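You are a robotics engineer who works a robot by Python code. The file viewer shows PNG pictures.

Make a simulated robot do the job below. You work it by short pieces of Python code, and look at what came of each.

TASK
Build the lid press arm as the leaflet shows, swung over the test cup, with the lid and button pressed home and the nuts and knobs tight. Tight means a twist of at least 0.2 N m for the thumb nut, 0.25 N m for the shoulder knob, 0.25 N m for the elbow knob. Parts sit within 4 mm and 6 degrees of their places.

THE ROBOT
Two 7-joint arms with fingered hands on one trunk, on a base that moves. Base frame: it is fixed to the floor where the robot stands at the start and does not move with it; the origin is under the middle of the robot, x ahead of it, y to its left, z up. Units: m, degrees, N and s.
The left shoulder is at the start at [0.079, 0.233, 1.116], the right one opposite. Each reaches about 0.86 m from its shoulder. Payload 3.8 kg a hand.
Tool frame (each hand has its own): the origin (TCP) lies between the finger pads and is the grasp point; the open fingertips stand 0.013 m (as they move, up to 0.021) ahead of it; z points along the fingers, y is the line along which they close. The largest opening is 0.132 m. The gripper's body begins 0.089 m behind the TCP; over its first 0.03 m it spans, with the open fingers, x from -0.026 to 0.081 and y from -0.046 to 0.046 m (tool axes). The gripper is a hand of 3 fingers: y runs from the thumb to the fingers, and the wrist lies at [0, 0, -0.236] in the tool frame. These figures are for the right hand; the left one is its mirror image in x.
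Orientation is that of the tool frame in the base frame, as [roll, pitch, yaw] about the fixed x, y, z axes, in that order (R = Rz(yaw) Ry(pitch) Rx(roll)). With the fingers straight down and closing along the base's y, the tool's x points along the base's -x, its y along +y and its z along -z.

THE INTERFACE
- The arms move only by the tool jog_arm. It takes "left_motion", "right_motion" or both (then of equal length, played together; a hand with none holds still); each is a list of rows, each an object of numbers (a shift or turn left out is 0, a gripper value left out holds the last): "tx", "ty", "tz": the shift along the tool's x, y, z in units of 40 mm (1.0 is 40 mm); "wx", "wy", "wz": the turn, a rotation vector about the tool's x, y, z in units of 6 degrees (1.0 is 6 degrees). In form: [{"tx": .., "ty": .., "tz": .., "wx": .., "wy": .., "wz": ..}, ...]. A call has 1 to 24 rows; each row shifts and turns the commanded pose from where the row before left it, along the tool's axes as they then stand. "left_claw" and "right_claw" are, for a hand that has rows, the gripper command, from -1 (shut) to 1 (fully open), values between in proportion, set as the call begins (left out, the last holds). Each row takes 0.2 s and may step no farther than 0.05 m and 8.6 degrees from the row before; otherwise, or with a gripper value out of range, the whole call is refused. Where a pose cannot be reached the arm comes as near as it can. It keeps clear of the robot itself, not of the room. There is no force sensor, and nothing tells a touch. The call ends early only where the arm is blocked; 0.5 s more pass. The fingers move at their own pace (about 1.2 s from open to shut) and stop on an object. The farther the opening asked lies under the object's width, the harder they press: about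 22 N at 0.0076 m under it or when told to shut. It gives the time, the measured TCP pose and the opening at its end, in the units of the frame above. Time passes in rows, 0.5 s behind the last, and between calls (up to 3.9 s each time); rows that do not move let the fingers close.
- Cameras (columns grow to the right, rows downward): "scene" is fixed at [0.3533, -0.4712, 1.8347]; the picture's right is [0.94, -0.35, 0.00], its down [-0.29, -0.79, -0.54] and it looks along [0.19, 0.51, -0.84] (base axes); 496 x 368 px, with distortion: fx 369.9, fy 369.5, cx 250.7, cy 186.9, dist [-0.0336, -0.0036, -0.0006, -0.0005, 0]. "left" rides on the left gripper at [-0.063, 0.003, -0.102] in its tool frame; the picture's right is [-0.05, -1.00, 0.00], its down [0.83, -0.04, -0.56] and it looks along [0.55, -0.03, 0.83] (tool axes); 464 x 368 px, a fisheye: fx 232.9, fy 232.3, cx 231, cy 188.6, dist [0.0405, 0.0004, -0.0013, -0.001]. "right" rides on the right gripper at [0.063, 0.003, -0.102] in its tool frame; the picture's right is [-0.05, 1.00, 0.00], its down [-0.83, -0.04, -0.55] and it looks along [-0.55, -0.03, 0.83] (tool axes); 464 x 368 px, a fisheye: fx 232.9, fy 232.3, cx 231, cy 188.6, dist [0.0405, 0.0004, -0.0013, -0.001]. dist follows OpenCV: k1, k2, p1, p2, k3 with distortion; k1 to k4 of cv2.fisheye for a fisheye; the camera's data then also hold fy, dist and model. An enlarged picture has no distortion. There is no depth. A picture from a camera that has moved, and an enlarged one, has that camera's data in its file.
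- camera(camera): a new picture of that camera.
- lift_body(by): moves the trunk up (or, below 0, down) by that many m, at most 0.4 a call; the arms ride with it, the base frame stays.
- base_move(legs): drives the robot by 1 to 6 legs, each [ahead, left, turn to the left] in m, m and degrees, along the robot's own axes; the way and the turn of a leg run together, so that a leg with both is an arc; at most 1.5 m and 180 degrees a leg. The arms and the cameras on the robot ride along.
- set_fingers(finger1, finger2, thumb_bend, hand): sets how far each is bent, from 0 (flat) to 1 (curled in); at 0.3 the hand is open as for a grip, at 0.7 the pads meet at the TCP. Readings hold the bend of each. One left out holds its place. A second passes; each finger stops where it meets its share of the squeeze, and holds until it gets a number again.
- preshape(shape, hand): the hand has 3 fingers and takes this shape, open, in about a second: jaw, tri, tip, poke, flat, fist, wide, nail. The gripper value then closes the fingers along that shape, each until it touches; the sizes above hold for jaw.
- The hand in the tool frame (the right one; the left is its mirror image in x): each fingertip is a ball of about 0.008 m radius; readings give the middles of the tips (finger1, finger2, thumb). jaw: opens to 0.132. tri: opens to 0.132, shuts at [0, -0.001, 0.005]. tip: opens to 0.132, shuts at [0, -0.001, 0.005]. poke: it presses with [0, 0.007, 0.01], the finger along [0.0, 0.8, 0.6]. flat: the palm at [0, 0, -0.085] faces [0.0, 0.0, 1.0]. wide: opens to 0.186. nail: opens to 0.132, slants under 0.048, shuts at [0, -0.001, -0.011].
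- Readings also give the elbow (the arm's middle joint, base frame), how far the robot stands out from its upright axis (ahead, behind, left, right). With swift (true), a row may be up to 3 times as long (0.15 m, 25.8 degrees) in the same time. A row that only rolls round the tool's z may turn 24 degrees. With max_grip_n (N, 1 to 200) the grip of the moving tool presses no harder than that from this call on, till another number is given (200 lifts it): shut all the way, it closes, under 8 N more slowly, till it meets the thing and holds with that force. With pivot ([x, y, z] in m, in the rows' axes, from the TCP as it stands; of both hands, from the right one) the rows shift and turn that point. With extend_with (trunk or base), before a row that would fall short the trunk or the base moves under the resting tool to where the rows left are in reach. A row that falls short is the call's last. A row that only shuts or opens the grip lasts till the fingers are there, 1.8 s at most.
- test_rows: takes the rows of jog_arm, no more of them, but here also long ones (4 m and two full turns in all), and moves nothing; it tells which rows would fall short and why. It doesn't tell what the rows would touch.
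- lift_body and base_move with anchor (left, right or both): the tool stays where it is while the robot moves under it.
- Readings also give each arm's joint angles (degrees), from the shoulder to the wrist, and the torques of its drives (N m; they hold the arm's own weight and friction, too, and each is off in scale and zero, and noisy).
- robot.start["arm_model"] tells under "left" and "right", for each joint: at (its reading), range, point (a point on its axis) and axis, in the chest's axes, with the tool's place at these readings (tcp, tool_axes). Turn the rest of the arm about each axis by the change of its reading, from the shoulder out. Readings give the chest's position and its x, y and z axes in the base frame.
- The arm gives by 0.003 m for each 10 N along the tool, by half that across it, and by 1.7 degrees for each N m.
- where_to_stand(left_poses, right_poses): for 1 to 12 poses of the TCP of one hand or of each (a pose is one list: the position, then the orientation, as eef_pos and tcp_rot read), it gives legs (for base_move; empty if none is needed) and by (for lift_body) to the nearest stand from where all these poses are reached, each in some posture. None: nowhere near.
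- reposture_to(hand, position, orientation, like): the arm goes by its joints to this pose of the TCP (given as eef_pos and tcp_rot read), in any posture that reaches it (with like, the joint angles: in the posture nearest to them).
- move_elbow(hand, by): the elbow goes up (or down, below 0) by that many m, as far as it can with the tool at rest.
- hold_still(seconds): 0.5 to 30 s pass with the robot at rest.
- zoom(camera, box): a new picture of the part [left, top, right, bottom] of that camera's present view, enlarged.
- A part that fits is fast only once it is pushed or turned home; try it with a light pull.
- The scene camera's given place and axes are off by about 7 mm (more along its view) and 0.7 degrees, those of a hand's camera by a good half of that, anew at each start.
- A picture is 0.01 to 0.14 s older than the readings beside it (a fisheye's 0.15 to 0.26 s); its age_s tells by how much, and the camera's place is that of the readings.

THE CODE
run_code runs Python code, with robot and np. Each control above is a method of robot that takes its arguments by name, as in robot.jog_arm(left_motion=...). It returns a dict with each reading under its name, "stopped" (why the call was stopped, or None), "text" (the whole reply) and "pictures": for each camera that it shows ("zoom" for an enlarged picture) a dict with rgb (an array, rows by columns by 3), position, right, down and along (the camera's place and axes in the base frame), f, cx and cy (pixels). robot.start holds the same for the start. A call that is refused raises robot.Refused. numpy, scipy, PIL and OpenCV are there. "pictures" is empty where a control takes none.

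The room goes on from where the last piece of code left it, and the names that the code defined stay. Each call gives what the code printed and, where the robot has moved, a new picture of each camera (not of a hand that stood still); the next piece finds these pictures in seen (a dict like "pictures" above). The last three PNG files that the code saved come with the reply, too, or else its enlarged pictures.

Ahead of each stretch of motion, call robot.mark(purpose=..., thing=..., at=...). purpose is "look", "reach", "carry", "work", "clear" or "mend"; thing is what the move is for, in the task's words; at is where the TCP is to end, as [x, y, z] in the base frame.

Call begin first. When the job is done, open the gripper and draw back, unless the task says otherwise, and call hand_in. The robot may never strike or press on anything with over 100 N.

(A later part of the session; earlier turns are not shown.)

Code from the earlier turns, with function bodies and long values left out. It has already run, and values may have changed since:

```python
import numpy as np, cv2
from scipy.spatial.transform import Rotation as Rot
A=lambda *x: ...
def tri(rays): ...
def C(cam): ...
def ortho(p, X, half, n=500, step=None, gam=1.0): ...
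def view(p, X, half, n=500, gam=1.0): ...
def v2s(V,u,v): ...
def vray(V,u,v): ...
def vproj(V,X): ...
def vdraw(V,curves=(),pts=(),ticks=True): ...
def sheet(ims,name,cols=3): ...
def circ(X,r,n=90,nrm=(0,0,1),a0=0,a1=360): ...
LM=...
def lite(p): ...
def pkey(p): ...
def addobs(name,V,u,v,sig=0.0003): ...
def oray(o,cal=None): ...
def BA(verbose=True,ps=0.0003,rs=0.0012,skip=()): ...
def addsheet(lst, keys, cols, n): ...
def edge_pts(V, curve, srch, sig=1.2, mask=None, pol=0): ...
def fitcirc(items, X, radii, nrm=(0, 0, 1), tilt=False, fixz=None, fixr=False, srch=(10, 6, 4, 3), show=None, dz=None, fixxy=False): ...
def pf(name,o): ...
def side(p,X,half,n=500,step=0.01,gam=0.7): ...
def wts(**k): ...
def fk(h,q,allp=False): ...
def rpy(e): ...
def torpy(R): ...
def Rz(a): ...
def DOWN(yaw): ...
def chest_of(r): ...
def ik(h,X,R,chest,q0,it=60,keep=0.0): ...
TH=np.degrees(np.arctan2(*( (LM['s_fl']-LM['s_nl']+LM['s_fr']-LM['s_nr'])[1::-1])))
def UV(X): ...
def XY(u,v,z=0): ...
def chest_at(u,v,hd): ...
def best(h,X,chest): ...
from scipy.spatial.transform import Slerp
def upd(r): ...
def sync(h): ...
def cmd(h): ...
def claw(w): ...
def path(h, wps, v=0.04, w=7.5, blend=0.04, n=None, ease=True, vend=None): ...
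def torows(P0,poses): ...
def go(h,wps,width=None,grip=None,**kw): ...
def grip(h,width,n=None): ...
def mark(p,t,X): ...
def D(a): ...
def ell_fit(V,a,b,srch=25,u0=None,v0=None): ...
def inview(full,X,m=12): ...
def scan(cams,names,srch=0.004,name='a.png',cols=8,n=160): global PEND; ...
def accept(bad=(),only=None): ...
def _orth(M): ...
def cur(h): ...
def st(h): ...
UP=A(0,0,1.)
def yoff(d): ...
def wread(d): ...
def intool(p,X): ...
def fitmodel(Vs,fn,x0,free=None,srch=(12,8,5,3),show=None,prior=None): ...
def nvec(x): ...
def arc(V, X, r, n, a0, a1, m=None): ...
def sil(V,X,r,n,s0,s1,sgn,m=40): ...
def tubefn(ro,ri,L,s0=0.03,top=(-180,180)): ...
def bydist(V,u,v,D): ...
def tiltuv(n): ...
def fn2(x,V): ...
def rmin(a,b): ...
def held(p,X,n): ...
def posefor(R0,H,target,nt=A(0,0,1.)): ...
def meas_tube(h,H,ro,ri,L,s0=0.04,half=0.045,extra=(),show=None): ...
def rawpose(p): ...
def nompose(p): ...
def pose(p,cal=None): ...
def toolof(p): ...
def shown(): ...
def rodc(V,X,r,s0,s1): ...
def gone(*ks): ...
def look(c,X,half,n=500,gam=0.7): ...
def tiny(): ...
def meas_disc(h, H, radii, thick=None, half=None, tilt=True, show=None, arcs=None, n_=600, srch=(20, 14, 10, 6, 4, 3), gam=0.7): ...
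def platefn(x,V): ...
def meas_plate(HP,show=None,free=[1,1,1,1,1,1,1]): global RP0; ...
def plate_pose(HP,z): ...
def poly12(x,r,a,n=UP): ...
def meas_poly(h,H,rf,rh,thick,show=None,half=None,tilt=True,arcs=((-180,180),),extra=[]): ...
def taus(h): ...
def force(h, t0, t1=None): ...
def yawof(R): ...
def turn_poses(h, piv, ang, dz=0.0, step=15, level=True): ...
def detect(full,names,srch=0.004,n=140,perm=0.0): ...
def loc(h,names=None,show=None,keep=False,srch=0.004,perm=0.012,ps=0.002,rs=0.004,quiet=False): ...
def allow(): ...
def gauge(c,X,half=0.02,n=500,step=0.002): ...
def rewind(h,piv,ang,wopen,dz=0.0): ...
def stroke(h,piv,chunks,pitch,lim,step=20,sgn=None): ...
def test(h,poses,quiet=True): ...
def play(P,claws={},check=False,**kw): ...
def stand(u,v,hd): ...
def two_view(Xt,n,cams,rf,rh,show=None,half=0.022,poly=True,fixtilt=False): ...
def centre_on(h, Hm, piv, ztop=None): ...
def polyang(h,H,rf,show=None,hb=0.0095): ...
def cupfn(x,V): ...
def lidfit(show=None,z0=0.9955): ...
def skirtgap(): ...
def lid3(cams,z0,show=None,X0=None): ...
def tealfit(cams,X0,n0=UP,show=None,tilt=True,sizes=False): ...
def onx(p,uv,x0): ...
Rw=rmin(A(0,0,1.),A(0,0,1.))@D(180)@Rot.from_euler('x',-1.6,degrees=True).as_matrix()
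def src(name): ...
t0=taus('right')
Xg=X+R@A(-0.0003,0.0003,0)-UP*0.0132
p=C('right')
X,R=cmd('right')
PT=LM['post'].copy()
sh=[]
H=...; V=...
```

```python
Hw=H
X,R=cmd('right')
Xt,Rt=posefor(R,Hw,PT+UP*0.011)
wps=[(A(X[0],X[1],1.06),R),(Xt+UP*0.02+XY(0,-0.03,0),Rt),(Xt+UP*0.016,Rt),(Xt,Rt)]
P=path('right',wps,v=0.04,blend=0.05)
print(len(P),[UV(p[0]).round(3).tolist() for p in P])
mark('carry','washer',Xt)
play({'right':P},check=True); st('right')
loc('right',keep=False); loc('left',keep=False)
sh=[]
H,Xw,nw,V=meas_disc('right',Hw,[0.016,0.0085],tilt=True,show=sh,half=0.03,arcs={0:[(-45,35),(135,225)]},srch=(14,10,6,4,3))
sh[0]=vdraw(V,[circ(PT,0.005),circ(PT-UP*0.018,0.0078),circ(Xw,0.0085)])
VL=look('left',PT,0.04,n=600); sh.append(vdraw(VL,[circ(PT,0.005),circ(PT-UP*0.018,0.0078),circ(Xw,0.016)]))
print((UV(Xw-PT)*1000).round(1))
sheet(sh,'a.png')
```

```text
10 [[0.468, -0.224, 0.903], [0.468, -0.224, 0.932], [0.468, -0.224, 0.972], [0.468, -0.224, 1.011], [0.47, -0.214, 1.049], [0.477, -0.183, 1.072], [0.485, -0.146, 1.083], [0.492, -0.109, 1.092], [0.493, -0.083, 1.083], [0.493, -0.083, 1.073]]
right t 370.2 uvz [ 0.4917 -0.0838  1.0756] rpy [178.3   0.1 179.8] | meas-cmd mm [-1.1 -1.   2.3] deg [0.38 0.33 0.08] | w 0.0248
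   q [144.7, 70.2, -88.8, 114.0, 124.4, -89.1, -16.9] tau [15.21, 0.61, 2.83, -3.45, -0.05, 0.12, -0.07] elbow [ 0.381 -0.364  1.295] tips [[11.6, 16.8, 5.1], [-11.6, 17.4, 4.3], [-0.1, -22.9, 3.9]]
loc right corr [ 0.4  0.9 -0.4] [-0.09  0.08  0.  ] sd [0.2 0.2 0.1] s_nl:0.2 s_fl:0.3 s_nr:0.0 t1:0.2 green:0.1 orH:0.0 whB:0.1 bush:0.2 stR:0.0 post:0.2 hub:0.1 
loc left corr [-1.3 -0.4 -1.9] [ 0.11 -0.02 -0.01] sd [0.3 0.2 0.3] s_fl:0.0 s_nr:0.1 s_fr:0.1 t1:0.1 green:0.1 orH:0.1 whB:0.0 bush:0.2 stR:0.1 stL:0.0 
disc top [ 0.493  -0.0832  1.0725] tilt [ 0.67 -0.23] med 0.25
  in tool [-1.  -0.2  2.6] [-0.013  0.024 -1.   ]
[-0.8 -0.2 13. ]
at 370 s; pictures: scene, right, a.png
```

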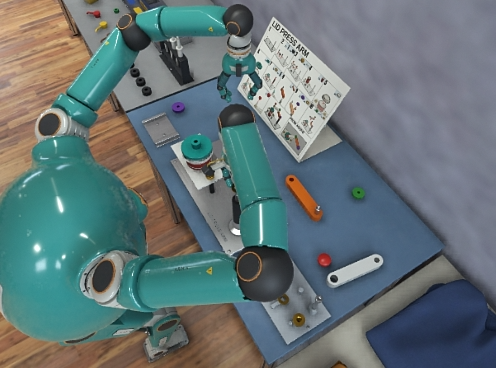

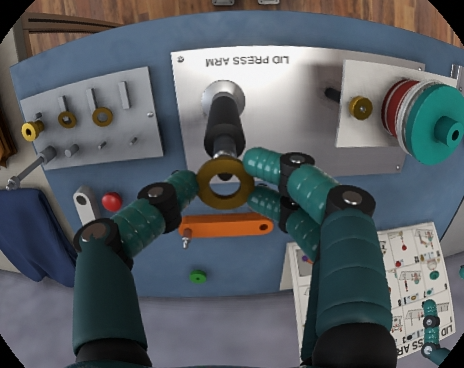

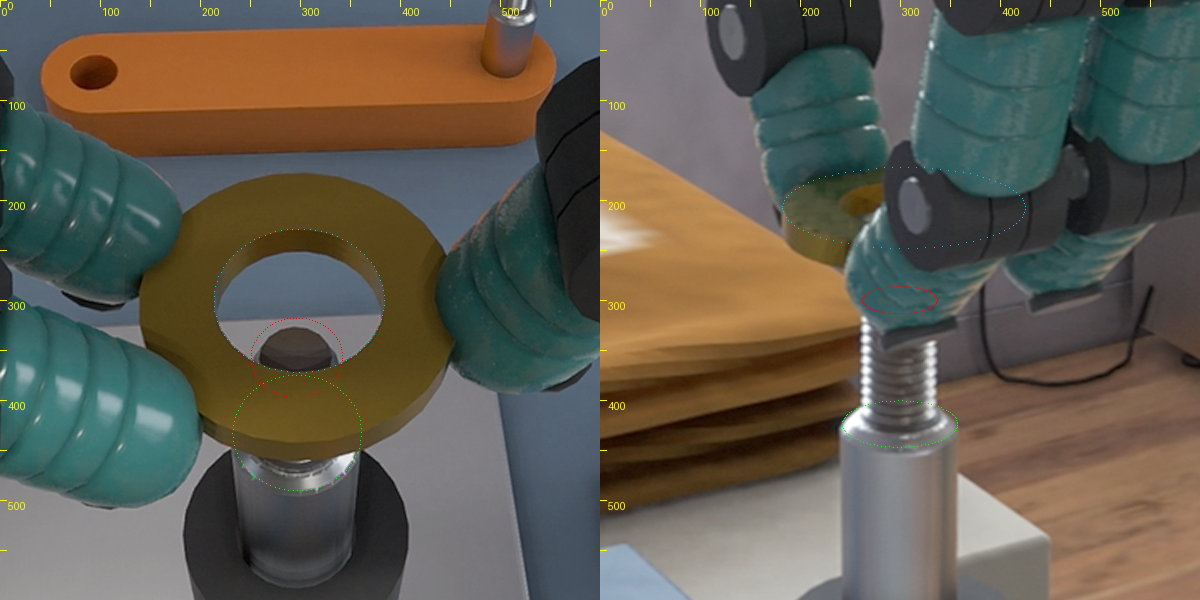

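```python
sync('right'); X,R=cmd('right'); Hw=H
Xt,Rt=posefor(R,Hw,A(PT[0],PT[1],1.050))
mark('carry','washer',Xt-UP*0.036)
go('right',[(Xt+UP*0.014,Rt),(Xt,Rt)],v=0.012,blend=0.005); st('right')
loc('right',keep=False)
sh=[]
H,Xw,nw,V=meas_disc('right',Hw,[0.016,0.0085],tilt=True,show=sh,half=0.03,arcs={0:[(-45,35),(135,160),(200,225)],1:[(-130,130)]},srch=(10,6,4,3))
sh[0]=vdraw(V,[circ(PT,0.005),circ(PT-UP*0.018,0.0078),circ(Xw,0.0085)])
VL=look('left',PT-UP*0.01,0.04,n=600); sh.append(vdraw(VL,[circ(PT,0.005),circ(PT-UP*0.018,0.0078),circ(Xw,0.016)]))
print((UV(Xw-PT)*1000).round(1))
sheet(sh,'a.png')
```

```text
right t 371.2 uvz [ 0.4926 -0.0842  1.054 ] rpy [178.5   1.2 179.8] | meas-cmd mm [-0.1 -1.4  1.4] deg [ 0.15 -0.45  0.07] | w 0.0248
   q [142.7, 70.6, -89.3, 117.2, 121.3, -86.3, -15.4] tau [15.48, 0.47, 2.91, -3.69, -0.07, 0.06, -0.03] elbow [ 0.385 -0.373  1.285] tips [[11.6, 16.8, 5.1], [-11.6, 17.4, 4.3], [-0.1, -22.9, 3.9]]
loc right corr [0.5 0.1 0.2] [ 0.02 -0.   -0.04] sd [0.2 0.2 0.1] s_nl:0.2 s_fl:0.2 s_nr:0.1 t1:0.2 green:0.1 orH:0.1 whB:0.1 bush:0.1 stR:0.0 post:0.2 
disc top [ 0.4942 -0.0843  1.0516] tilt [-0.41 -0.3 ] med 0.25
  in tool [-1.  -0.2  2.6] [-0.013  0.022 -1.   ]
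[ 0.4 -1.2 -7.9]
at 371 s; pictures: scene, right, a.png
```

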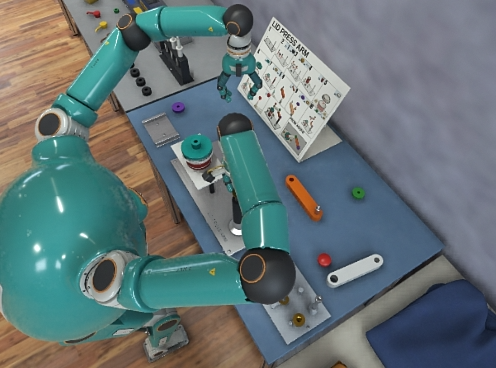

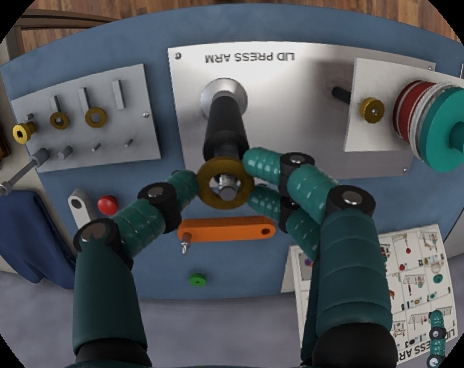

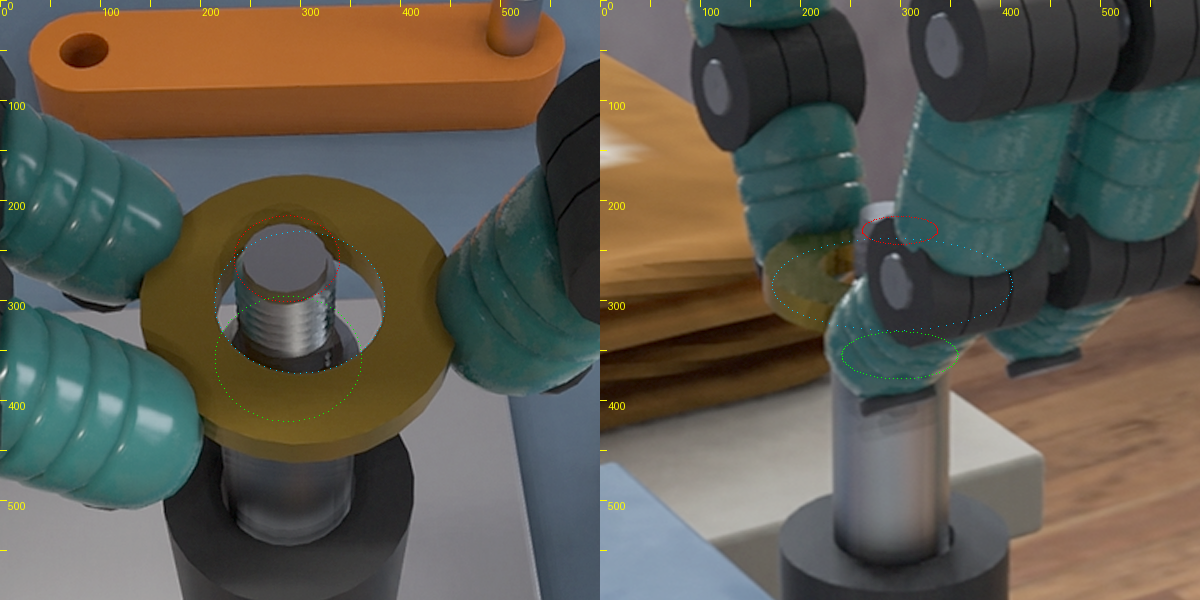

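```python
sync('right'); X,R=cmd('right'); Hw=H; t0=taus('right')
Xt,Rt=posefor(R,Hw,A(PT[0],PT[1],1.035)+XY(0,0.0003,0))
go('right',[(Xt+UP*0.0135,Rt),(Xt,Rt)],v=0.005,blend=0.002); st('right'); print(force('right',t0))
loc('right',keep=False)
sh=[]
H,Xw,nw,V=meas_disc('right',Hw,[0.016,0.0085],tilt=True,show=sh,half=0.03,arcs={0:[(-45,35),(130,150),(210,230)],1:[(-110,110)]},srch=(8,6,4,3))
VL=look('left',PT-UP*0.025,0.04,n=600); sh.append(vdraw(VL,[circ(PT,0.005),circ(PT-UP*0.018,0.0078),circ(Xw,0.016)]))
print((UV(Xw-PT)*1000).round(1))
sheet(sh,'a.png')
```

```text
right t 372.9 uvz [ 0.4932 -0.0836  1.037 ] rpy [178.9   1.  179.7] | meas-cmd mm [ 0.5 -1.  -0.5] deg [-0.13 -0.25 -0.09] | w 0.0248
   q [140.8, 69.8, -90.5, 118.6, 119.4, -84.2, -14.5] tau [15.57, -0.11, 3.64, -3.17, -0.11, 0.07, -0.06] elbow [ 0.388 -0.372  1.282] tips [[11.6, 16.8, 5.1], [-11.9, 18.2, 5.3], [-0.1, -22.9, 3.9]]
(array([ 0.3, -0.2, -0.6]), -0.04)
loc right corr [-0.3  0.1 -0.7] [0.03 0.09 0.03] sd [0.2 0.2 0.1] s_nl:0.2 s_nr:0.1 t1:0.2 green:0.1 orH:0.1 whB:0.0 bush:0.1 stR:0.1 post:0.1 
disc top [ 0.4941 -0.0834  1.0332] tilt [-0.63  0.21] med 0.25
  in tool [-1.3 -0.2  3. ] [-0.005  0.024 -1.   ]
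[  0.3  -0.4 -26.2]
at 373 s; pictures: scene, right, a.png
```

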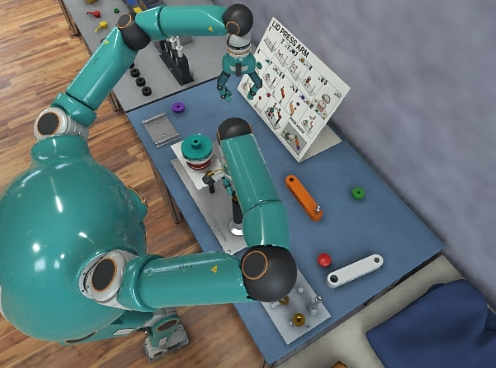

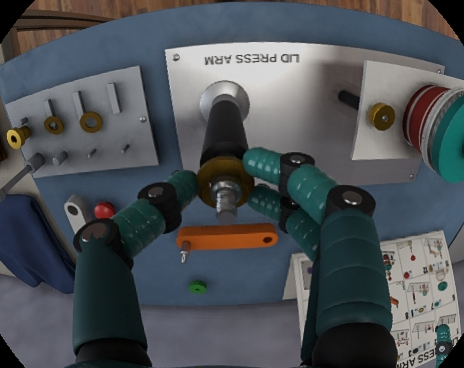

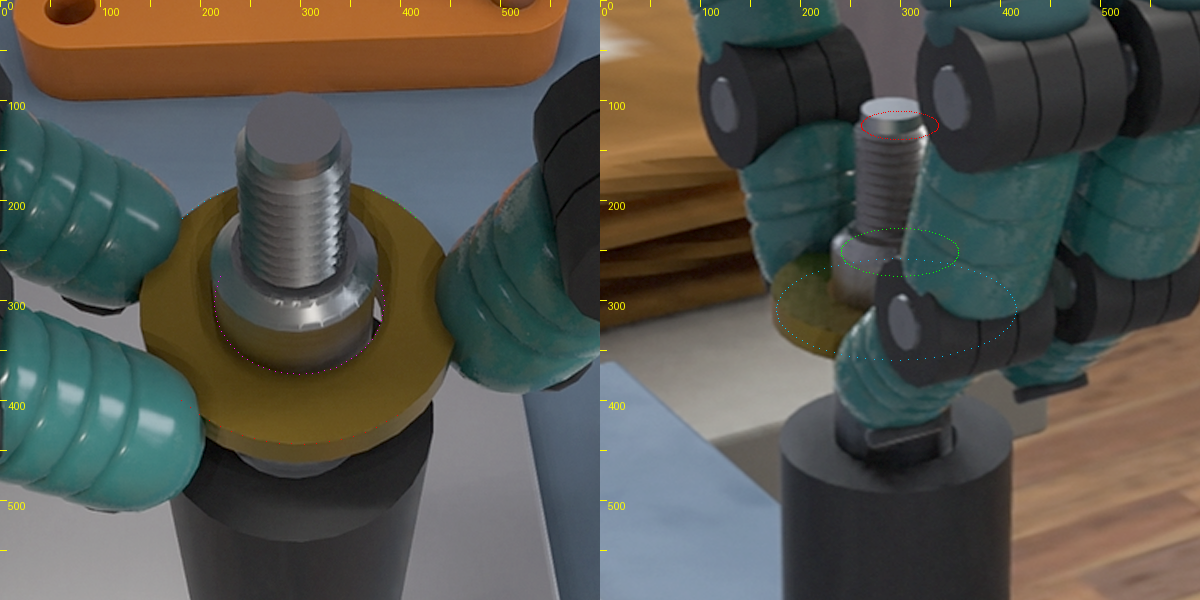

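```python
X,R=cmd('right'); t0=taus('right')
Xt=X-UP*0.0185
mark('carry','washer',Xt)
go('right',[(Xt,R)],v=0.008); st('right'); print(force('right',t0))
loc('right',keep=False)
sh=[]
H,Xw,nw,V=meas_disc('right',H,[0.016,0.0085],tilt=True,show=sh,half=0.03,arcs={0:[(-45,35),(130,145),(215,230)],1:[(-100,100)]},srch=(8,6,4,3))
loc('left',keep=False)
sh.append(gauge('left',A(PT[0],PT[1],1.015),half=0.03,n=600))
sheet(sh,'a.png')
```

```text
right t 374.0 uvz [ 0.4917 -0.0824  1.0203] rpy [178.8   1.  179.8] | meas-cmd mm [-1.   0.2  1.3] deg [-0.1  -0.19 -0.  ] | w 0.0248
   q [139.0, 69.7, -91.0, 120.1, 117.4, -82.3, -13.6] tau [13.89, -0.09, 3.09, -2.78, -0.22, 0.15, -0.02] elbow [ 0.394 -0.369  1.275] tips [[11.6, 16.8, 5.1], [-11.9, 18.2, 5.3], [-0.1, -22.9, 3.9]]
(array([-0.6, -0.3,  3.4]), 0.04)
loc right corr [ 1.2 -0.5 -1. ] [ 0.04 -0.02  0.02] sd [0.2 0.2 0.1] s_nl:0.1 s_nr:0.0 t1:0.2 green:0.1 orH:0.0 whB:0.1 stR:0.0 post:0.1 
disc top [ 0.4941 -0.0829  1.0166] tilt [-0.04  0.14] med 0.26
  in tool [-1.1 -0.1  2.8] [-0.016  0.023 -1.   ]
loc left corr [-1.5 -0.2 -2.1] [ 0.09 -0.04 -0.01] sd [0.3 0.2 0.2] s_fl:0.1 s_nr:0.2 s_fr:0.1 t1:0.1 green:0.1 orH:0.1 whB:0.1 bush:0.1 stR:0.1 post:0.3 stL:0.0
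at 374 s; pictures: scene, right, a.png
```

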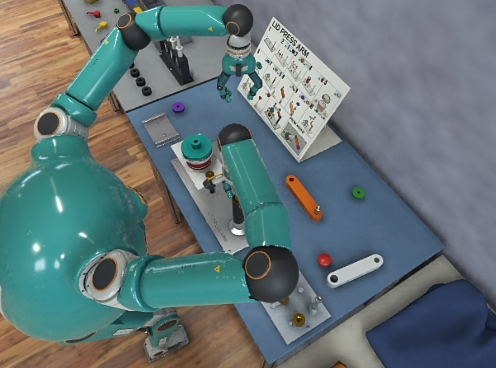

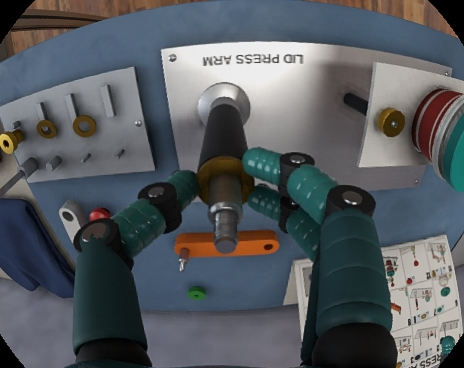

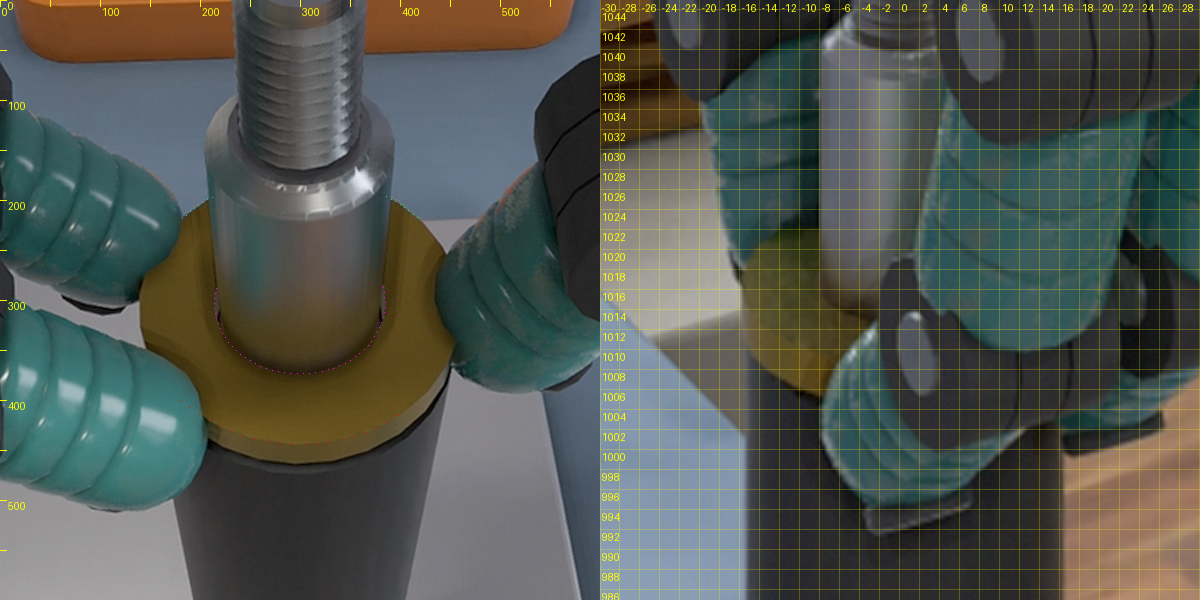

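```python
X,R=cmd('right')
mark('clear','washer',X+UP*0.07)
play({'right':[(X-UP*0.0015,R)]})
grip('right',0.052); st('right')
dO=(LM['orP']-LM['orH']); dO[2]=0; dO/=np.linalg.norm(dO); azO=np.degrees(np.arctan2(*UV(dO)[1::-1])); print(azO)
G=LM['orH']+dO*0.055; G[2]=0.8575
Rg=D(azO+180)@Rot.from_euler('x',-1.2,degrees=True).as_matrix()
print(torpy(Rz(-TH)@Rg), torpy(Rz(-TH)@Rw))
X,R=cmd('right')
Rm=Slerp([0,1],Rot.from_matrix([R,Rg]))(0.85).as_matrix()
wps=[(A(X[0],X[1],1.10),R),(G+UP*0.12+XY(-0.03,0,0),Rm),(G+UP*0.03,Rg)]
P=path('right',wps,v=0.04,w=8,blend=0.02)
print(len(P),[UV(p[0]).round(3).tolist() for p in P]); print(test('right',P))
```

```text
right t 375.7 uvz [ 0.4934 -0.0837  1.0167] rpy [178.9   1.  179.8] | meas-cmd mm [ 0.7 -1.2 -0.8] deg [-0.2  -0.25 -0.04] | w 0.0512
   q [138.8, 69.7, -91.1, 120.2, 117.1, -82.1, -13.6] tau [16.63, 0.64, 3.13, -3.4, -0.08, -0.01, -0.05] elbow [ 0.392 -0.369  1.273] tips [[12.0, 34.2, 5.7], [-12.2, 34.4, 4.8], [0.2, -34.9, 4.4]]
-91.29332910950596
[178.8      0.      88.7067] [178.4   0.  180. ]
17 [[0.493, -0.083, 1.027], [0.493, -0.083, 1.056], [0.497, -0.083, 1.092], [0.51, -0.082, 1.09], [0.529, -0.082, 1.078], [0.549, -0.082, 1.066], [0.568, -0.082, 1.053], [0.588, -0.082, 1.041], [0.607, -0.082, 1.029], [0.627, -0.082, 1.017], [0.646, -0.082, 1.005], [0.665, -0.082, 0.993], [0.68, -0.082, 0.984], [0.697, -0.082, 0.96], [0.709, -0.082, 0.924], [0.718, -0.082, 0.897], [0.721, -0.082, 0.888]]
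True
at 376 s; pictures: scene, right
```

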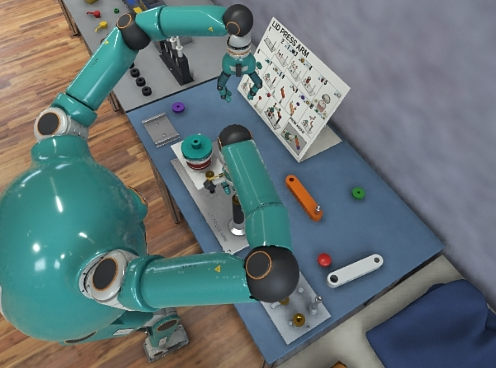

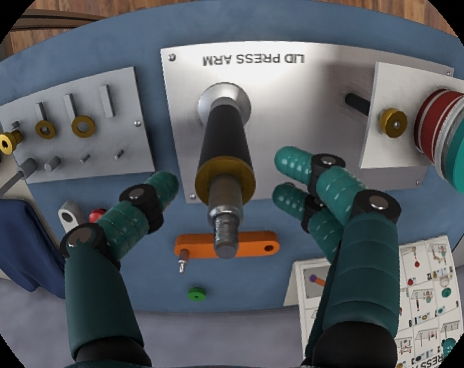

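```python
Rm0=Slerp([0,1],Rot.from_matrix([R,Rg]))(0.4).as_matrix()
wps=[(A(X[0],X[1],1.10),R),(XY(0.62,-0.082,1.09),Rm0),(G+UP*0.10+XY(-0.01,0,0),Rg),(G+UP*0.03,Rg)]
P=path('right',wps,v=0.04,w=8,blend=0.025)
print(len(P),[UV(p[0]).round(3).tolist() for p in P])
mark('reach','orange arm',G)
play({'right':P},{'right':claw(0.054)},check=True); st('right')
loc('right',keep=False)
p=C('right'); print('hole',intool(p,LM['orH']),'pin',intool(p,LM['orP']))
sh=[]
HO,Xo,no,V=meas_disc('right',held(p,LM['orH'],UP),[0.008],tilt=False,show=sh,half=0.03)
sheet(sh,'a.png')
```

```text
18 [[0.493, -0.083, 1.027], [0.493, -0.083, 1.056], [0.499, -0.083, 1.093], [0.517, -0.082, 1.098], [0.544, -0.082, 1.096], [0.571, -0.082, 1.094], [0.598, -0.082, 1.092], [0.622, -0.082, 1.082], [0.635, -0.082, 1.068], [0.648, -0.082, 1.049], [0.661, -0.082, 1.031], [0.674, -0.082, 1.012], [0.686, -0.082, 0.994], [0.698, -0.082, 0.976], [0.706, -0.082, 0.963], [0.716, -0.082, 0.926], [0.72, -0.082, 0.897], [0.721, -0.082, 0.888]]
right t 379.8 uvz [ 0.7211 -0.0808  0.8848] rpy [178.9   0.1  88.8] | meas-cmd mm [-0.1  0.7 -2.7] deg [-0.08  0.06  0.05] | w 0.0531
   q [125.5, 42.0, -108.6, 63.8, 117.6, -72.5, 42.0] tau [25.31, 3.5, 2.86, -3.12, -0.09, 0.16, -0.01] elbow [ 0.48  -0.249  1.193] tips [[11.6, 35.7, 4.9], [-12.2, 34.4, 4.8], [0.0, -35.4, 4.0]]
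loc right corr [-0.2 -0.5  0.2] [-0.1   0.07 -0.06] sd [0.2 0.2 0.2] t1:0.0 green:0.2 orH:0.1 whB:0.1 whS:0.1 orP:0.0 
hole [55.0669  0.1075 21.5075] pin [-85.1297   0.9382 -21.6428]
disc top [ 0.7225 -0.0265  0.865 ] tilt [0. 0.] med 0.25
  in tool [55.1  0.1 19.9] [-0.003  0.019 -1.   ]
at 380 s; pictures: scene, right, a.png
```

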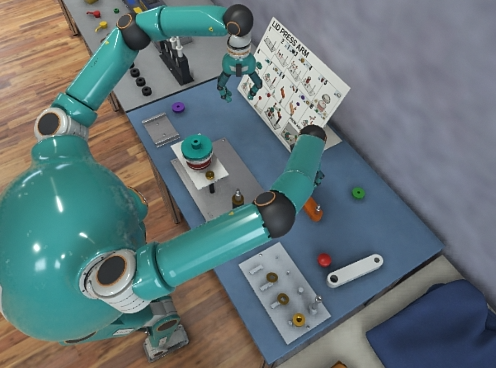

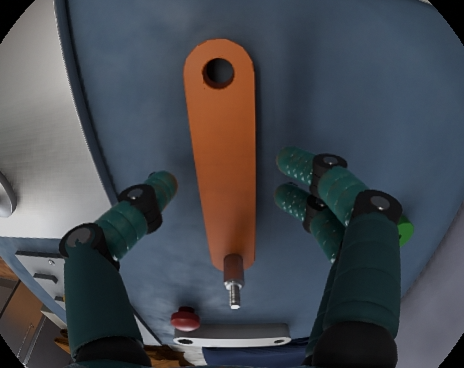

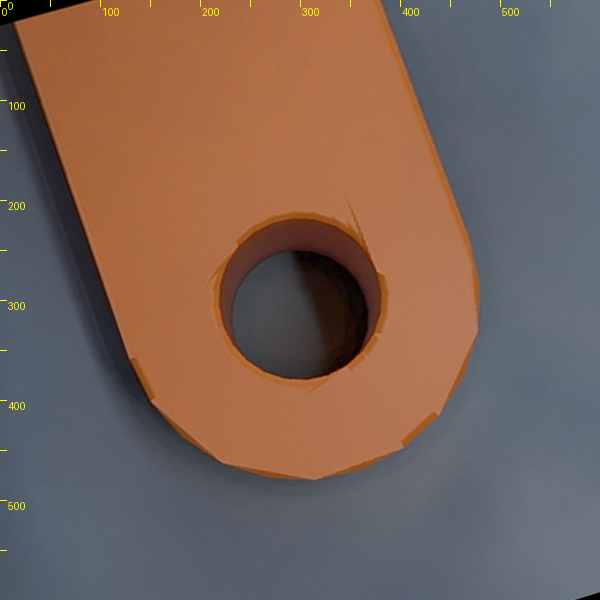

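```python
sync('right'); X,R=cmd('right')
Xg=X+R@A(0,0.0007,0); Xg[2]=0.858
mark('reach','orange arm',Xg)
go('right',[(Xg,R)],v=0.012); st('right'); loc('right',keep=False)
p=C('right'); print('hole',intool(p,LM['orH']),'pin',intool(p,LM['orP']))
t0=taus('right')
play({'right':[cmd('right')]},{'right':-1},max_grip_n=15); st('right'); print(force('right',t0))
sh=[]
def orfit(h,H,show=None,tilt=False):
    return meas_disc(h,H,[0.0081],tilt=tilt,show=show,half=0.026)
HO,Xo,no,V=orfit('right',held(p,LM['orH'],UP),sh)
sheet(sh,'a.png')
```

```text
right t 381.0 uvz [ 0.7224 -0.0805  0.8589] rpy [178.9   0.2  88.8] | meas-cmd mm [0.9 1.  0.9] deg [-0.   -0.07  0.08] | w 0.0531
   q [122.9, 41.3, -108.5, 63.7, 116.1, -70.2, 42.4] tau [24.47, 2.98, 2.82, -3.15, -0.09, 0.14, -0.02] elbow [ 0.484 -0.249  1.181] tips [[11.6, 35.7, 4.9], [-12.2, 34.4, 4.8], [0.0, -35.4, 4.0]]
loc right corr [-0.5 -0.9  1. ] [ 0.03 -0.03 -0.06] sd [0.2 0.2 0.2] t1:0.1 green:0.0 orH:0.1 whB:0.0 whS:0.1 orP:0.1 
hole [54.8387 -0.5225 -3.8166] pin [-85.3372   0.333  -47.0334]
right t 382.6 uvz [ 0.7224 -0.0808  0.8586] rpy [178.9   0.2  88.8] | meas-cmd mm [1.  0.7 0.6] deg [-0.02 -0.08  0.07] | w 0.0312
   q [122.9, 41.3, -108.6, 63.8, 116.0, -70.2, 42.4] tau [24.94, 3.26, 3.0, -3.9, -0.08, -0.01, 0.03] elbow [ 0.484 -0.249  1.181] tips [[11.6, 23.7, 4.9], [-11.5, 24.4, 5.3], [0.1, -23.9, 3.9]]
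(array([ 0.3,  0.5, -1.6]), 0.06)
disc top [ 0.7252 -0.0261  0.8639] tilt [0.02 0.05] med 0.25
  in tool [54.7  1.7 -5.5] [-0.003  0.02  -1.   ]
at 383 s; pictures: scene, right, a.png
```

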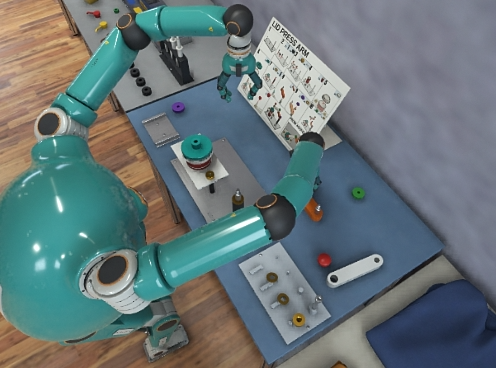

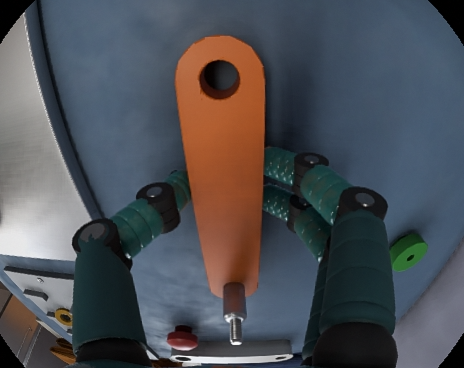

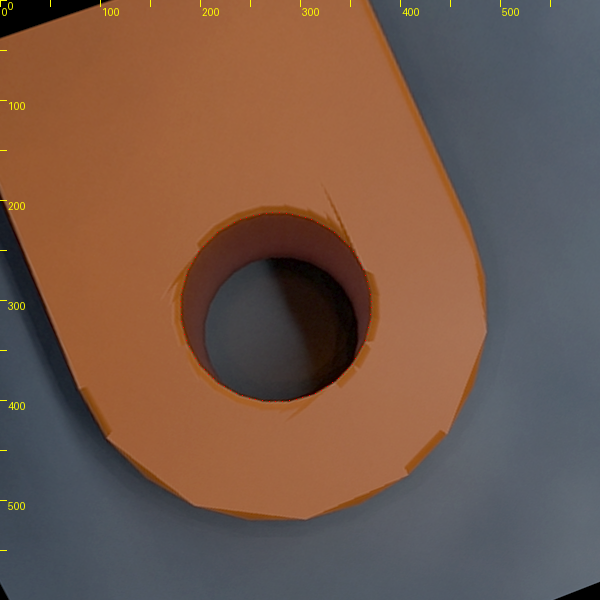

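```python
gone('orH','orP')
loc('right',keep=False)
code='''
def lframe(x):
    n=nvec(x); d=A(np.cos(x[5]),np.sin(x[5]),0); d=d-n*(d@n); d/=np.linalg.norm(d); return x[:3],d,np.cross(n,d),n
def line(a,b,m=40): return a+np.linspace(0,1,m)[:,None]*(b-a)
'''
exec(code); open('lib12.py','w').write(code)
p=C('right'); T,R=toolof(p)
Xh=T+R@HO[0]; Xh[2]=0.8634
Xp=T+R@A(-0.0853,-0.002,-0.047)
V1=look('right',Xh-UP*0.01,0.026,n=600); V2=look('right',Xp-UP*0.02,0.035,n=600)
az=np.arctan2(Xp[1]-Xh[1],Xp[0]-Xh[0]); x0=A(*Xh,0,0,az)
def orfn(x,V):
    X,d,e,n=lframe(x); Pn=X+d*0.14
    if V['tag']=='hole': return [arc(V,X,0.0081,n,-180,180),arc(V,X-n*0.024,0.0081,n,115,245)]
    return [arc(V,Pn,0.0078,n,-80,80),sil(V,Pn+n*0.024,0.0078,n,0,0.022,1),sil(V,Pn+n*0.024,0.0078,n,0,0.022,-1),arc(V,Pn+n*0.0436,0.003,n,-180,180)]
V1['tag']='hole';V2['tag']='pin'
sheet([vdraw(V1,orfn(x0,V1)),vdraw(V2,orfn(x0,V2))],'a.png')
```

```text
loc right corr [-0.2 -0.7 -0.5] [ 0.02 -0.03 -0.08] sd [1.  0.2 0.3] t1:0.1 green:0.0 whB:0.1 whS:0.0
at 383 s; pictures: a.png
```

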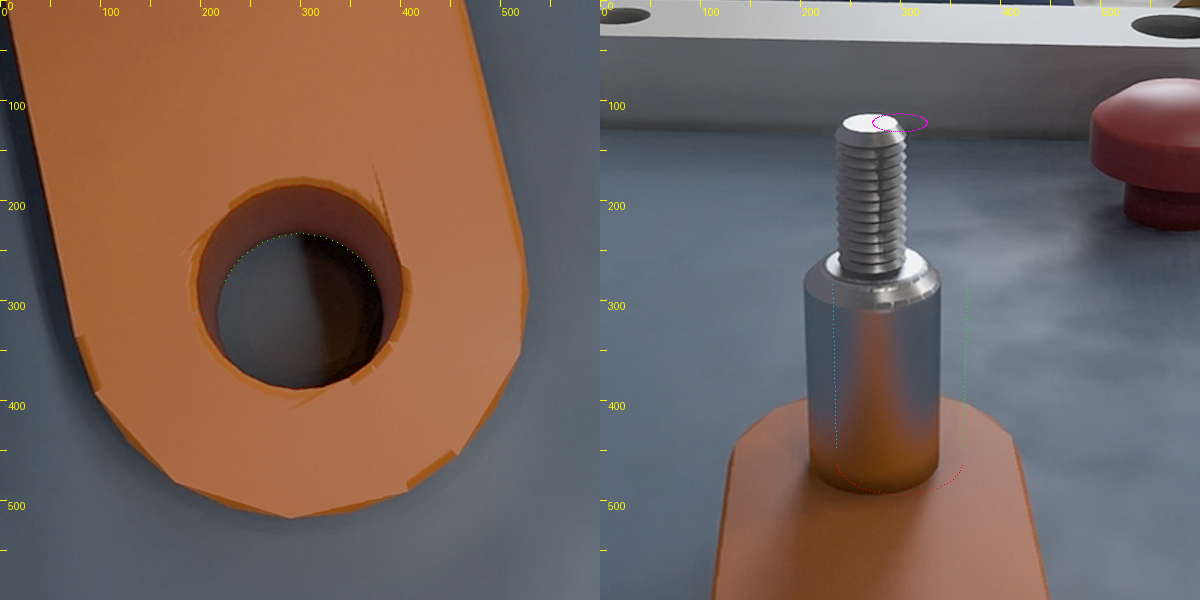

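```python
code='''
def orfn(x,V):
    X,d,e,n=lframe(x); Pn=X+d*0.14
    if V['tag']=='hole': return [arc(V,X,0.0081,n,-180,180),arc(V,X-n*0.024,0.0081,n,115,245)]
    return [arc(V,Pn,0.0080,n,-70,70),sil(V,Pn+n*0.023,0.0080,n,0,0.016,1),sil(V,Pn+n*0.023,0.0080,n,0,0.016,-1),arc(V,Pn+n*0.0436,0.003,n,-180,180)]
def lx(T,R,H):
    X=T+R@H[0]; n=R@H[1]; d=R@H[2]; return A(*X,n[0]/n[2],n[1]/n[2],np.arctan2(d[1],d[0]))
def lH(T,R,x):
    X,d,e,n=lframe(x); return R.T@(X-T),R.T@n,R.T@d
def lpr(x):
    X,d,e,n=lframe(x); print('link: hole',UV(X),'tilt',tiltuv(n),'az %.2f'%((np.degrees(x[5])-TH)%360),'end',UV(X+d*0.14))
def orfit(h,H,show=None,free=None,srch=(20,12,8,5,3)):
    T,R=cur(h); x=lx(T,R,H); X,d,e,n=lframe(x)
    V1=look(h,X-n*0.01,0.026,n=600); V2=look(h,X+d*0.14+n*0.022,0.035,n=600); V1['tag']='hole';V2['tag']='pin'
    x,m=fitmodel([V1,V2],orfn,x,free=free,srch=srch,show=show); lpr(x); H=lH(T,R,x)
    print('  in tool',(H[0]*1000).round(1),H[1].round(4),H[2].round(4),'med %.2f'%m); return H,x
'''
exec(code); open('lib12.py','a').write(code)
T,R=cur('right'); x0[5]+=np.radians(1.3)
sh=[]
HO,xo=orfit('right',lH(T,R,x0),sh)
sheet(sh,'a.png')
```

```text
link: hole [ 0.725  -0.0268  0.8634] tilt [0.18 0.01] az 268.10 end [ 0.7203 -0.1667  0.8634]
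  in tool [54.7  1.7 -5.4] [-0.003   0.0236 -0.9997] [-0.9999 -0.0102  0.0028] med 0.26
at 383 s; pictures: a.png
```

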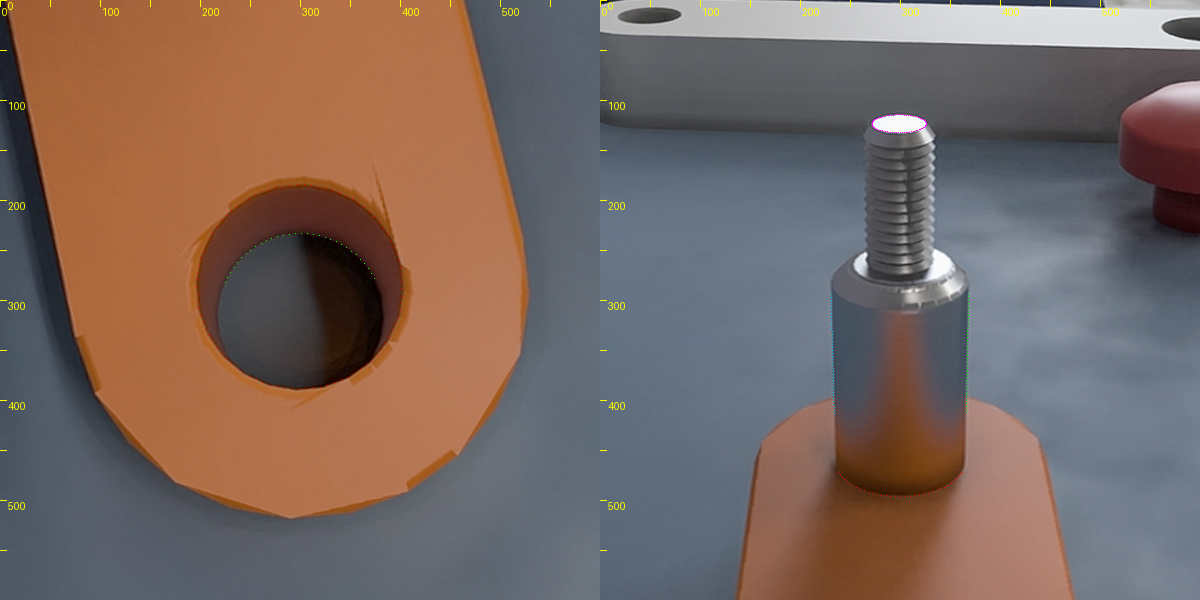

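```python
sync('right'); X,R=cmd('right')
HUB=LM['hub'].copy()
def elbow_from(post,hub,L=0.14):
    a=hub-post; a[2]=0; d=np.linalg.norm(a); a/=d; h=np.sqrt(L*L-d*d/4); e=A(a[1],-a[0],0)
    return post+a*d/2+e*h
EL=elbow_from(PT.copy(),HUB.copy()); dE=(EL-PT); dE[2]=0; dE/=np.linalg.norm(dE); print(UV(EL),np.degrees(np.arctan2(*UV(dE)[1::-1])))
def linkpose(H,Xhole,d):
    # tool pose that puts the link level, hole top at Xhole, pointing along d
    n=H[1]; dd=H[2]-n*(H[2]@n); dd/=np.linalg.norm(dd)
    Rr=np.c_[d,np.cross(UP,d),UP]@np.c_[dd,np.cross(n,dd),n].T
    return A(Xhole)-Rr@H[0],Rr
Xt,Rt=linkpose(HO,PT+UP*0.034,dE)
mark('carry','orange arm',Xt)
go('right',[(X+UP*0.04,R)],v=0.012); st('right')
sh=[]; HO,xo=orfit('right',HO,sh); sheet(sh,'a.png')
```

```text
[0.5686 0.0353 1.0594] 57.690104979459846
right t 384.3 uvz [ 0.7218 -0.0814  0.8997] rpy [178.9   0.1  88.7] | meas-cmd mm [-0.4  0.   1.6] deg [0.09 0.1  0.02] | w 0.0313
   q [127.4, 42.7, -108.8, 64.2, 118.5, -73.6, 41.9] tau [25.77, 2.45, 2.87, -4.15, 0.04, -0.13, -0.08] elbow [ 0.48  -0.248  1.2  ] tips [[11.6, 23.7, 4.9], [-11.5, 24.4, 5.3], [0.1, -23.9, 3.9]]
link: hole [ 0.7243 -0.0271  0.907 ] tilt [ 0.11 -2.03] az 268.25 end [ 0.72  -0.167  0.902]
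  in tool [54.3  1.5 -7.4] [-0.0372  0.0215 -0.9991] [-0.9993 -0.0088  0.037 ] med 0.26
at 384 s; pictures: scene, right, a.png
```

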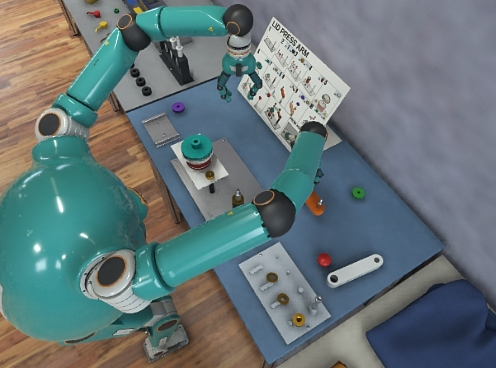

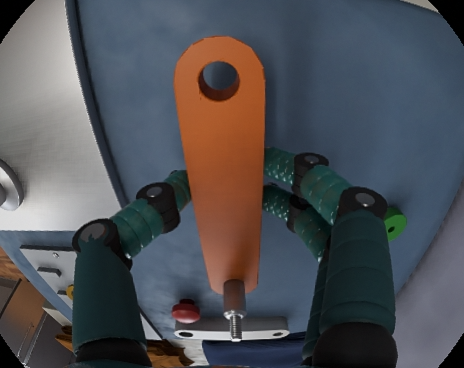

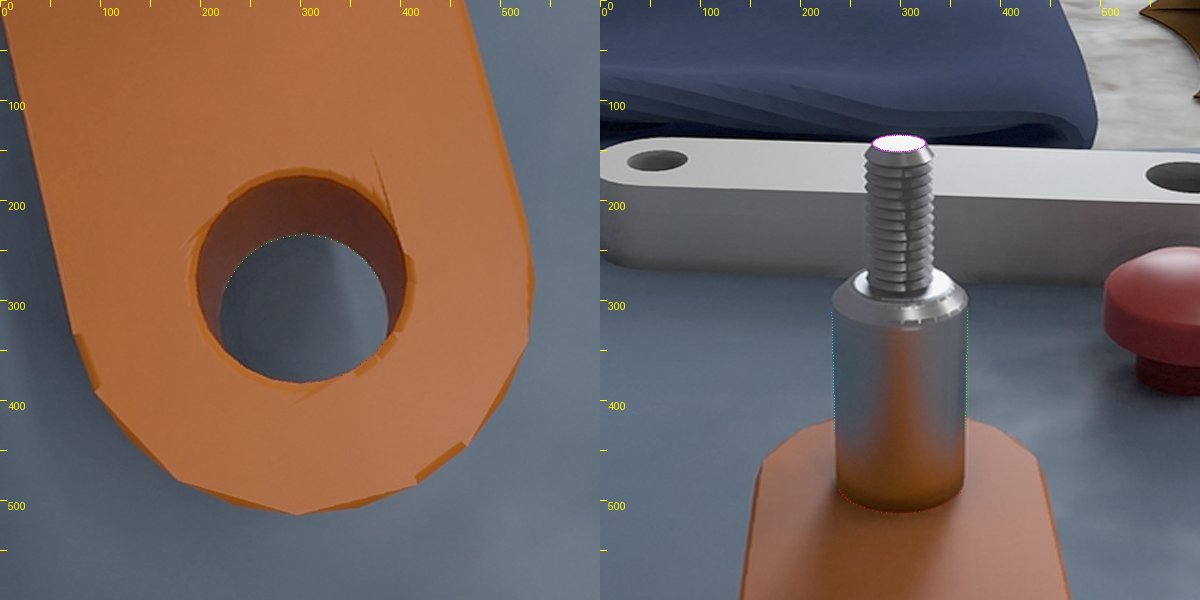

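```python
X,R=cmd('right')
Xt,Rt=linkpose(HO,PT+UP*0.034,dE)
def slerp(Ra,Rb,t): return Slerp([0,1],Rot.from_matrix([Ra,Rb]))(t).as_matrix()
wps=[(XY(0.68,-0.08,1.03),slerp(R,Rt,0.25)),(XY(0.60,-0.06,1.115),slerp(R,Rt,0.62)),(Xt+UP*0.022,Rt),(Xt,Rt)]
P=path('right',wps,v=0.035,w=7.5,blend=0.03)
for Xp,Rp in P: print(UV(Xp).round(3),'hole bottom',UV(Xp+Rp@(HO[0]-HO[1]*0.024)).round(3),'pin',UV(Xp+Rp@(HO[0]+HO[2]*0.14)).round(3))
mark('carry','orange arm',Xt)
play({'right':P},check=True); st('right')
loc('right',keep=False); loc('left',keep=False)
sh=[]; HO,xo=orfit('right',HO,sh)
Xh,d,e,n=lframe(xo); print('bottom off',(UV(Xh-n*0.024-PT)*1000).round(1))
V=look('right',PT,0.026,n=600); sh.append(vdraw(V,[circ(PT,0.004),circ(PT-UP*0.02,0.0079)]))
V=look('left',PT,0.09,n=600); sh.append(vdraw(V,[circ(PT,0.004),circ(Xh,0.0081),circ(Xh+d*0.14+n*0.0436,0.003)]))
sheet(sh,'a.png',2)
```

```text
[ 0.72  -0.081  0.905] hole bottom [ 0.721 -0.026  0.888] pin [ 0.721 -0.167  0.907]
[ 0.714 -0.081  0.924] hole bottom [ 0.709 -0.026  0.907] pin [ 0.723 -0.166  0.927]
[ 0.706 -0.081  0.95 ] hole bottom [ 0.694 -0.027  0.933] pin [ 0.726 -0.164  0.953]
[ 0.697 -0.081  0.976] hole bottom [ 0.679 -0.029  0.959] pin [ 0.728 -0.161  0.979]
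[ 0.689 -0.08   1.002] hole bottom [ 0.664 -0.031  0.985] pin [ 0.729 -0.156  1.005]
[ 0.679 -0.079  1.025] hole bottom [ 0.648 -0.033  1.008] pin [ 0.729 -0.149  1.028]
[ 0.67  -0.077  1.039] hole bottom [ 0.634 -0.036  1.022] pin [ 0.728 -0.14   1.042]
[ 0.659 -0.075  1.052] hole bottom [ 0.618 -0.039  1.035] pin [ 0.725 -0.129  1.055]
[ 0.649 -0.072  1.063] hole bottom [ 0.603 -0.041  1.046] pin [ 0.721 -0.118  1.067]
[ 0.638 -0.07   1.074] hole bottom [ 0.589 -0.045  1.057] pin [ 0.716 -0.106  1.078]
[ 0.627 -0.067  1.086] hole bottom [ 0.576 -0.049  1.068] pin [ 0.709 -0.093  1.09 ]
[ 0.617 -0.064  1.096] hole bottom [ 0.564 -0.053  1.079] pin [ 0.702 -0.079  1.1  ]
[ 0.608 -0.062  1.104] hole bottom [ 0.554 -0.058  1.086] pin [ 0.694 -0.066  1.108]
[ 0.598 -0.059  1.109] hole bottom [ 0.544 -0.062  1.091] pin [ 0.684 -0.053  1.113]
[ 0.588 -0.056  1.112] hole bottom [ 0.534 -0.066  1.094] pin [ 0.672 -0.039  1.117]
[ 0.577 -0.053  1.113] hole bottom [ 0.525 -0.07   1.095] pin [ 0.658 -0.025  1.118]
[ 0.566 -0.05   1.113] hole bottom [ 0.517 -0.073  1.094] pin [ 0.643 -0.012  1.118]
[ 0.556 -0.047  1.112] hole bottom [ 0.51  -0.076  1.094] pin [0.627 0.001 1.117]
[ 0.546 -0.044  1.112] hole bottom [ 0.504 -0.079  1.093] pin [0.61  0.012 1.117]
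[ 0.536 -0.041  1.111] hole bottom [ 0.499 -0.081  1.092] pin [0.593 0.023 1.116]
[ 0.531 -0.04   1.11 ] hole bottom [ 0.5   -0.084  1.092] pin [0.579 0.031 1.116]
[ 0.524 -0.037  1.097] hole bottom [ 0.494 -0.083  1.078] pin [0.569 0.035 1.102]
[ 0.524 -0.037  1.088] hole bottom [ 0.494 -0.083  1.069] pin [0.569 0.035 1.093]
right t 389.2 uvz [ 0.5238 -0.0368  1.0896] rpy [ 178.4    2.  -122. ] | meas-cmd mm [0.1 0.6 1.5] deg [ 0.03  0.37 -0.11] | w 0.0314
   q [137.9, 60.0, -79.2, 102.3, 121.2, -94.6, -73.7] tau [18.92, 1.63, 3.65, -3.45, 0.01, 0.19, -0.03] elbow [ 0.423 -0.321  1.276] tips [[11.6, 23.7, 4.9], [-11.5, 24.4, 5.3], [0.1, -23.9, 3.9]]
loc right corr [ 1.5 -0.5 -0.6] [-0.03  0.01  0.07] sd [0.2 0.2 0.4] s_fl:0.0 s_fr:0.2 green:0.1 post:0.1 
loc left corr [-1.4 -0.2 -1.8] [ 0.1  -0.02 -0.02] sd [0.4 0.2 0.3] s_fl:0.1 s_nr:0.1 s_fr:0.0 t1:0.1 green:0.1 whB:0.0 bush:0.1 stR:0.1 stL:0.0 
link: hole [ 0.4954 -0.0828  1.0954] tilt [0.97 0.86] az 57.74 end [0.5701 0.0355 1.0924]
  in tool [54.2  1.5 -8.3] [-0.0555  0.0207 -0.9982] [-0.9984 -0.0078  0.0553] med 0.45
bottom off [ 1.2 -0.2 12. ]
at 389 s; pictures: scene, right, a.png
```

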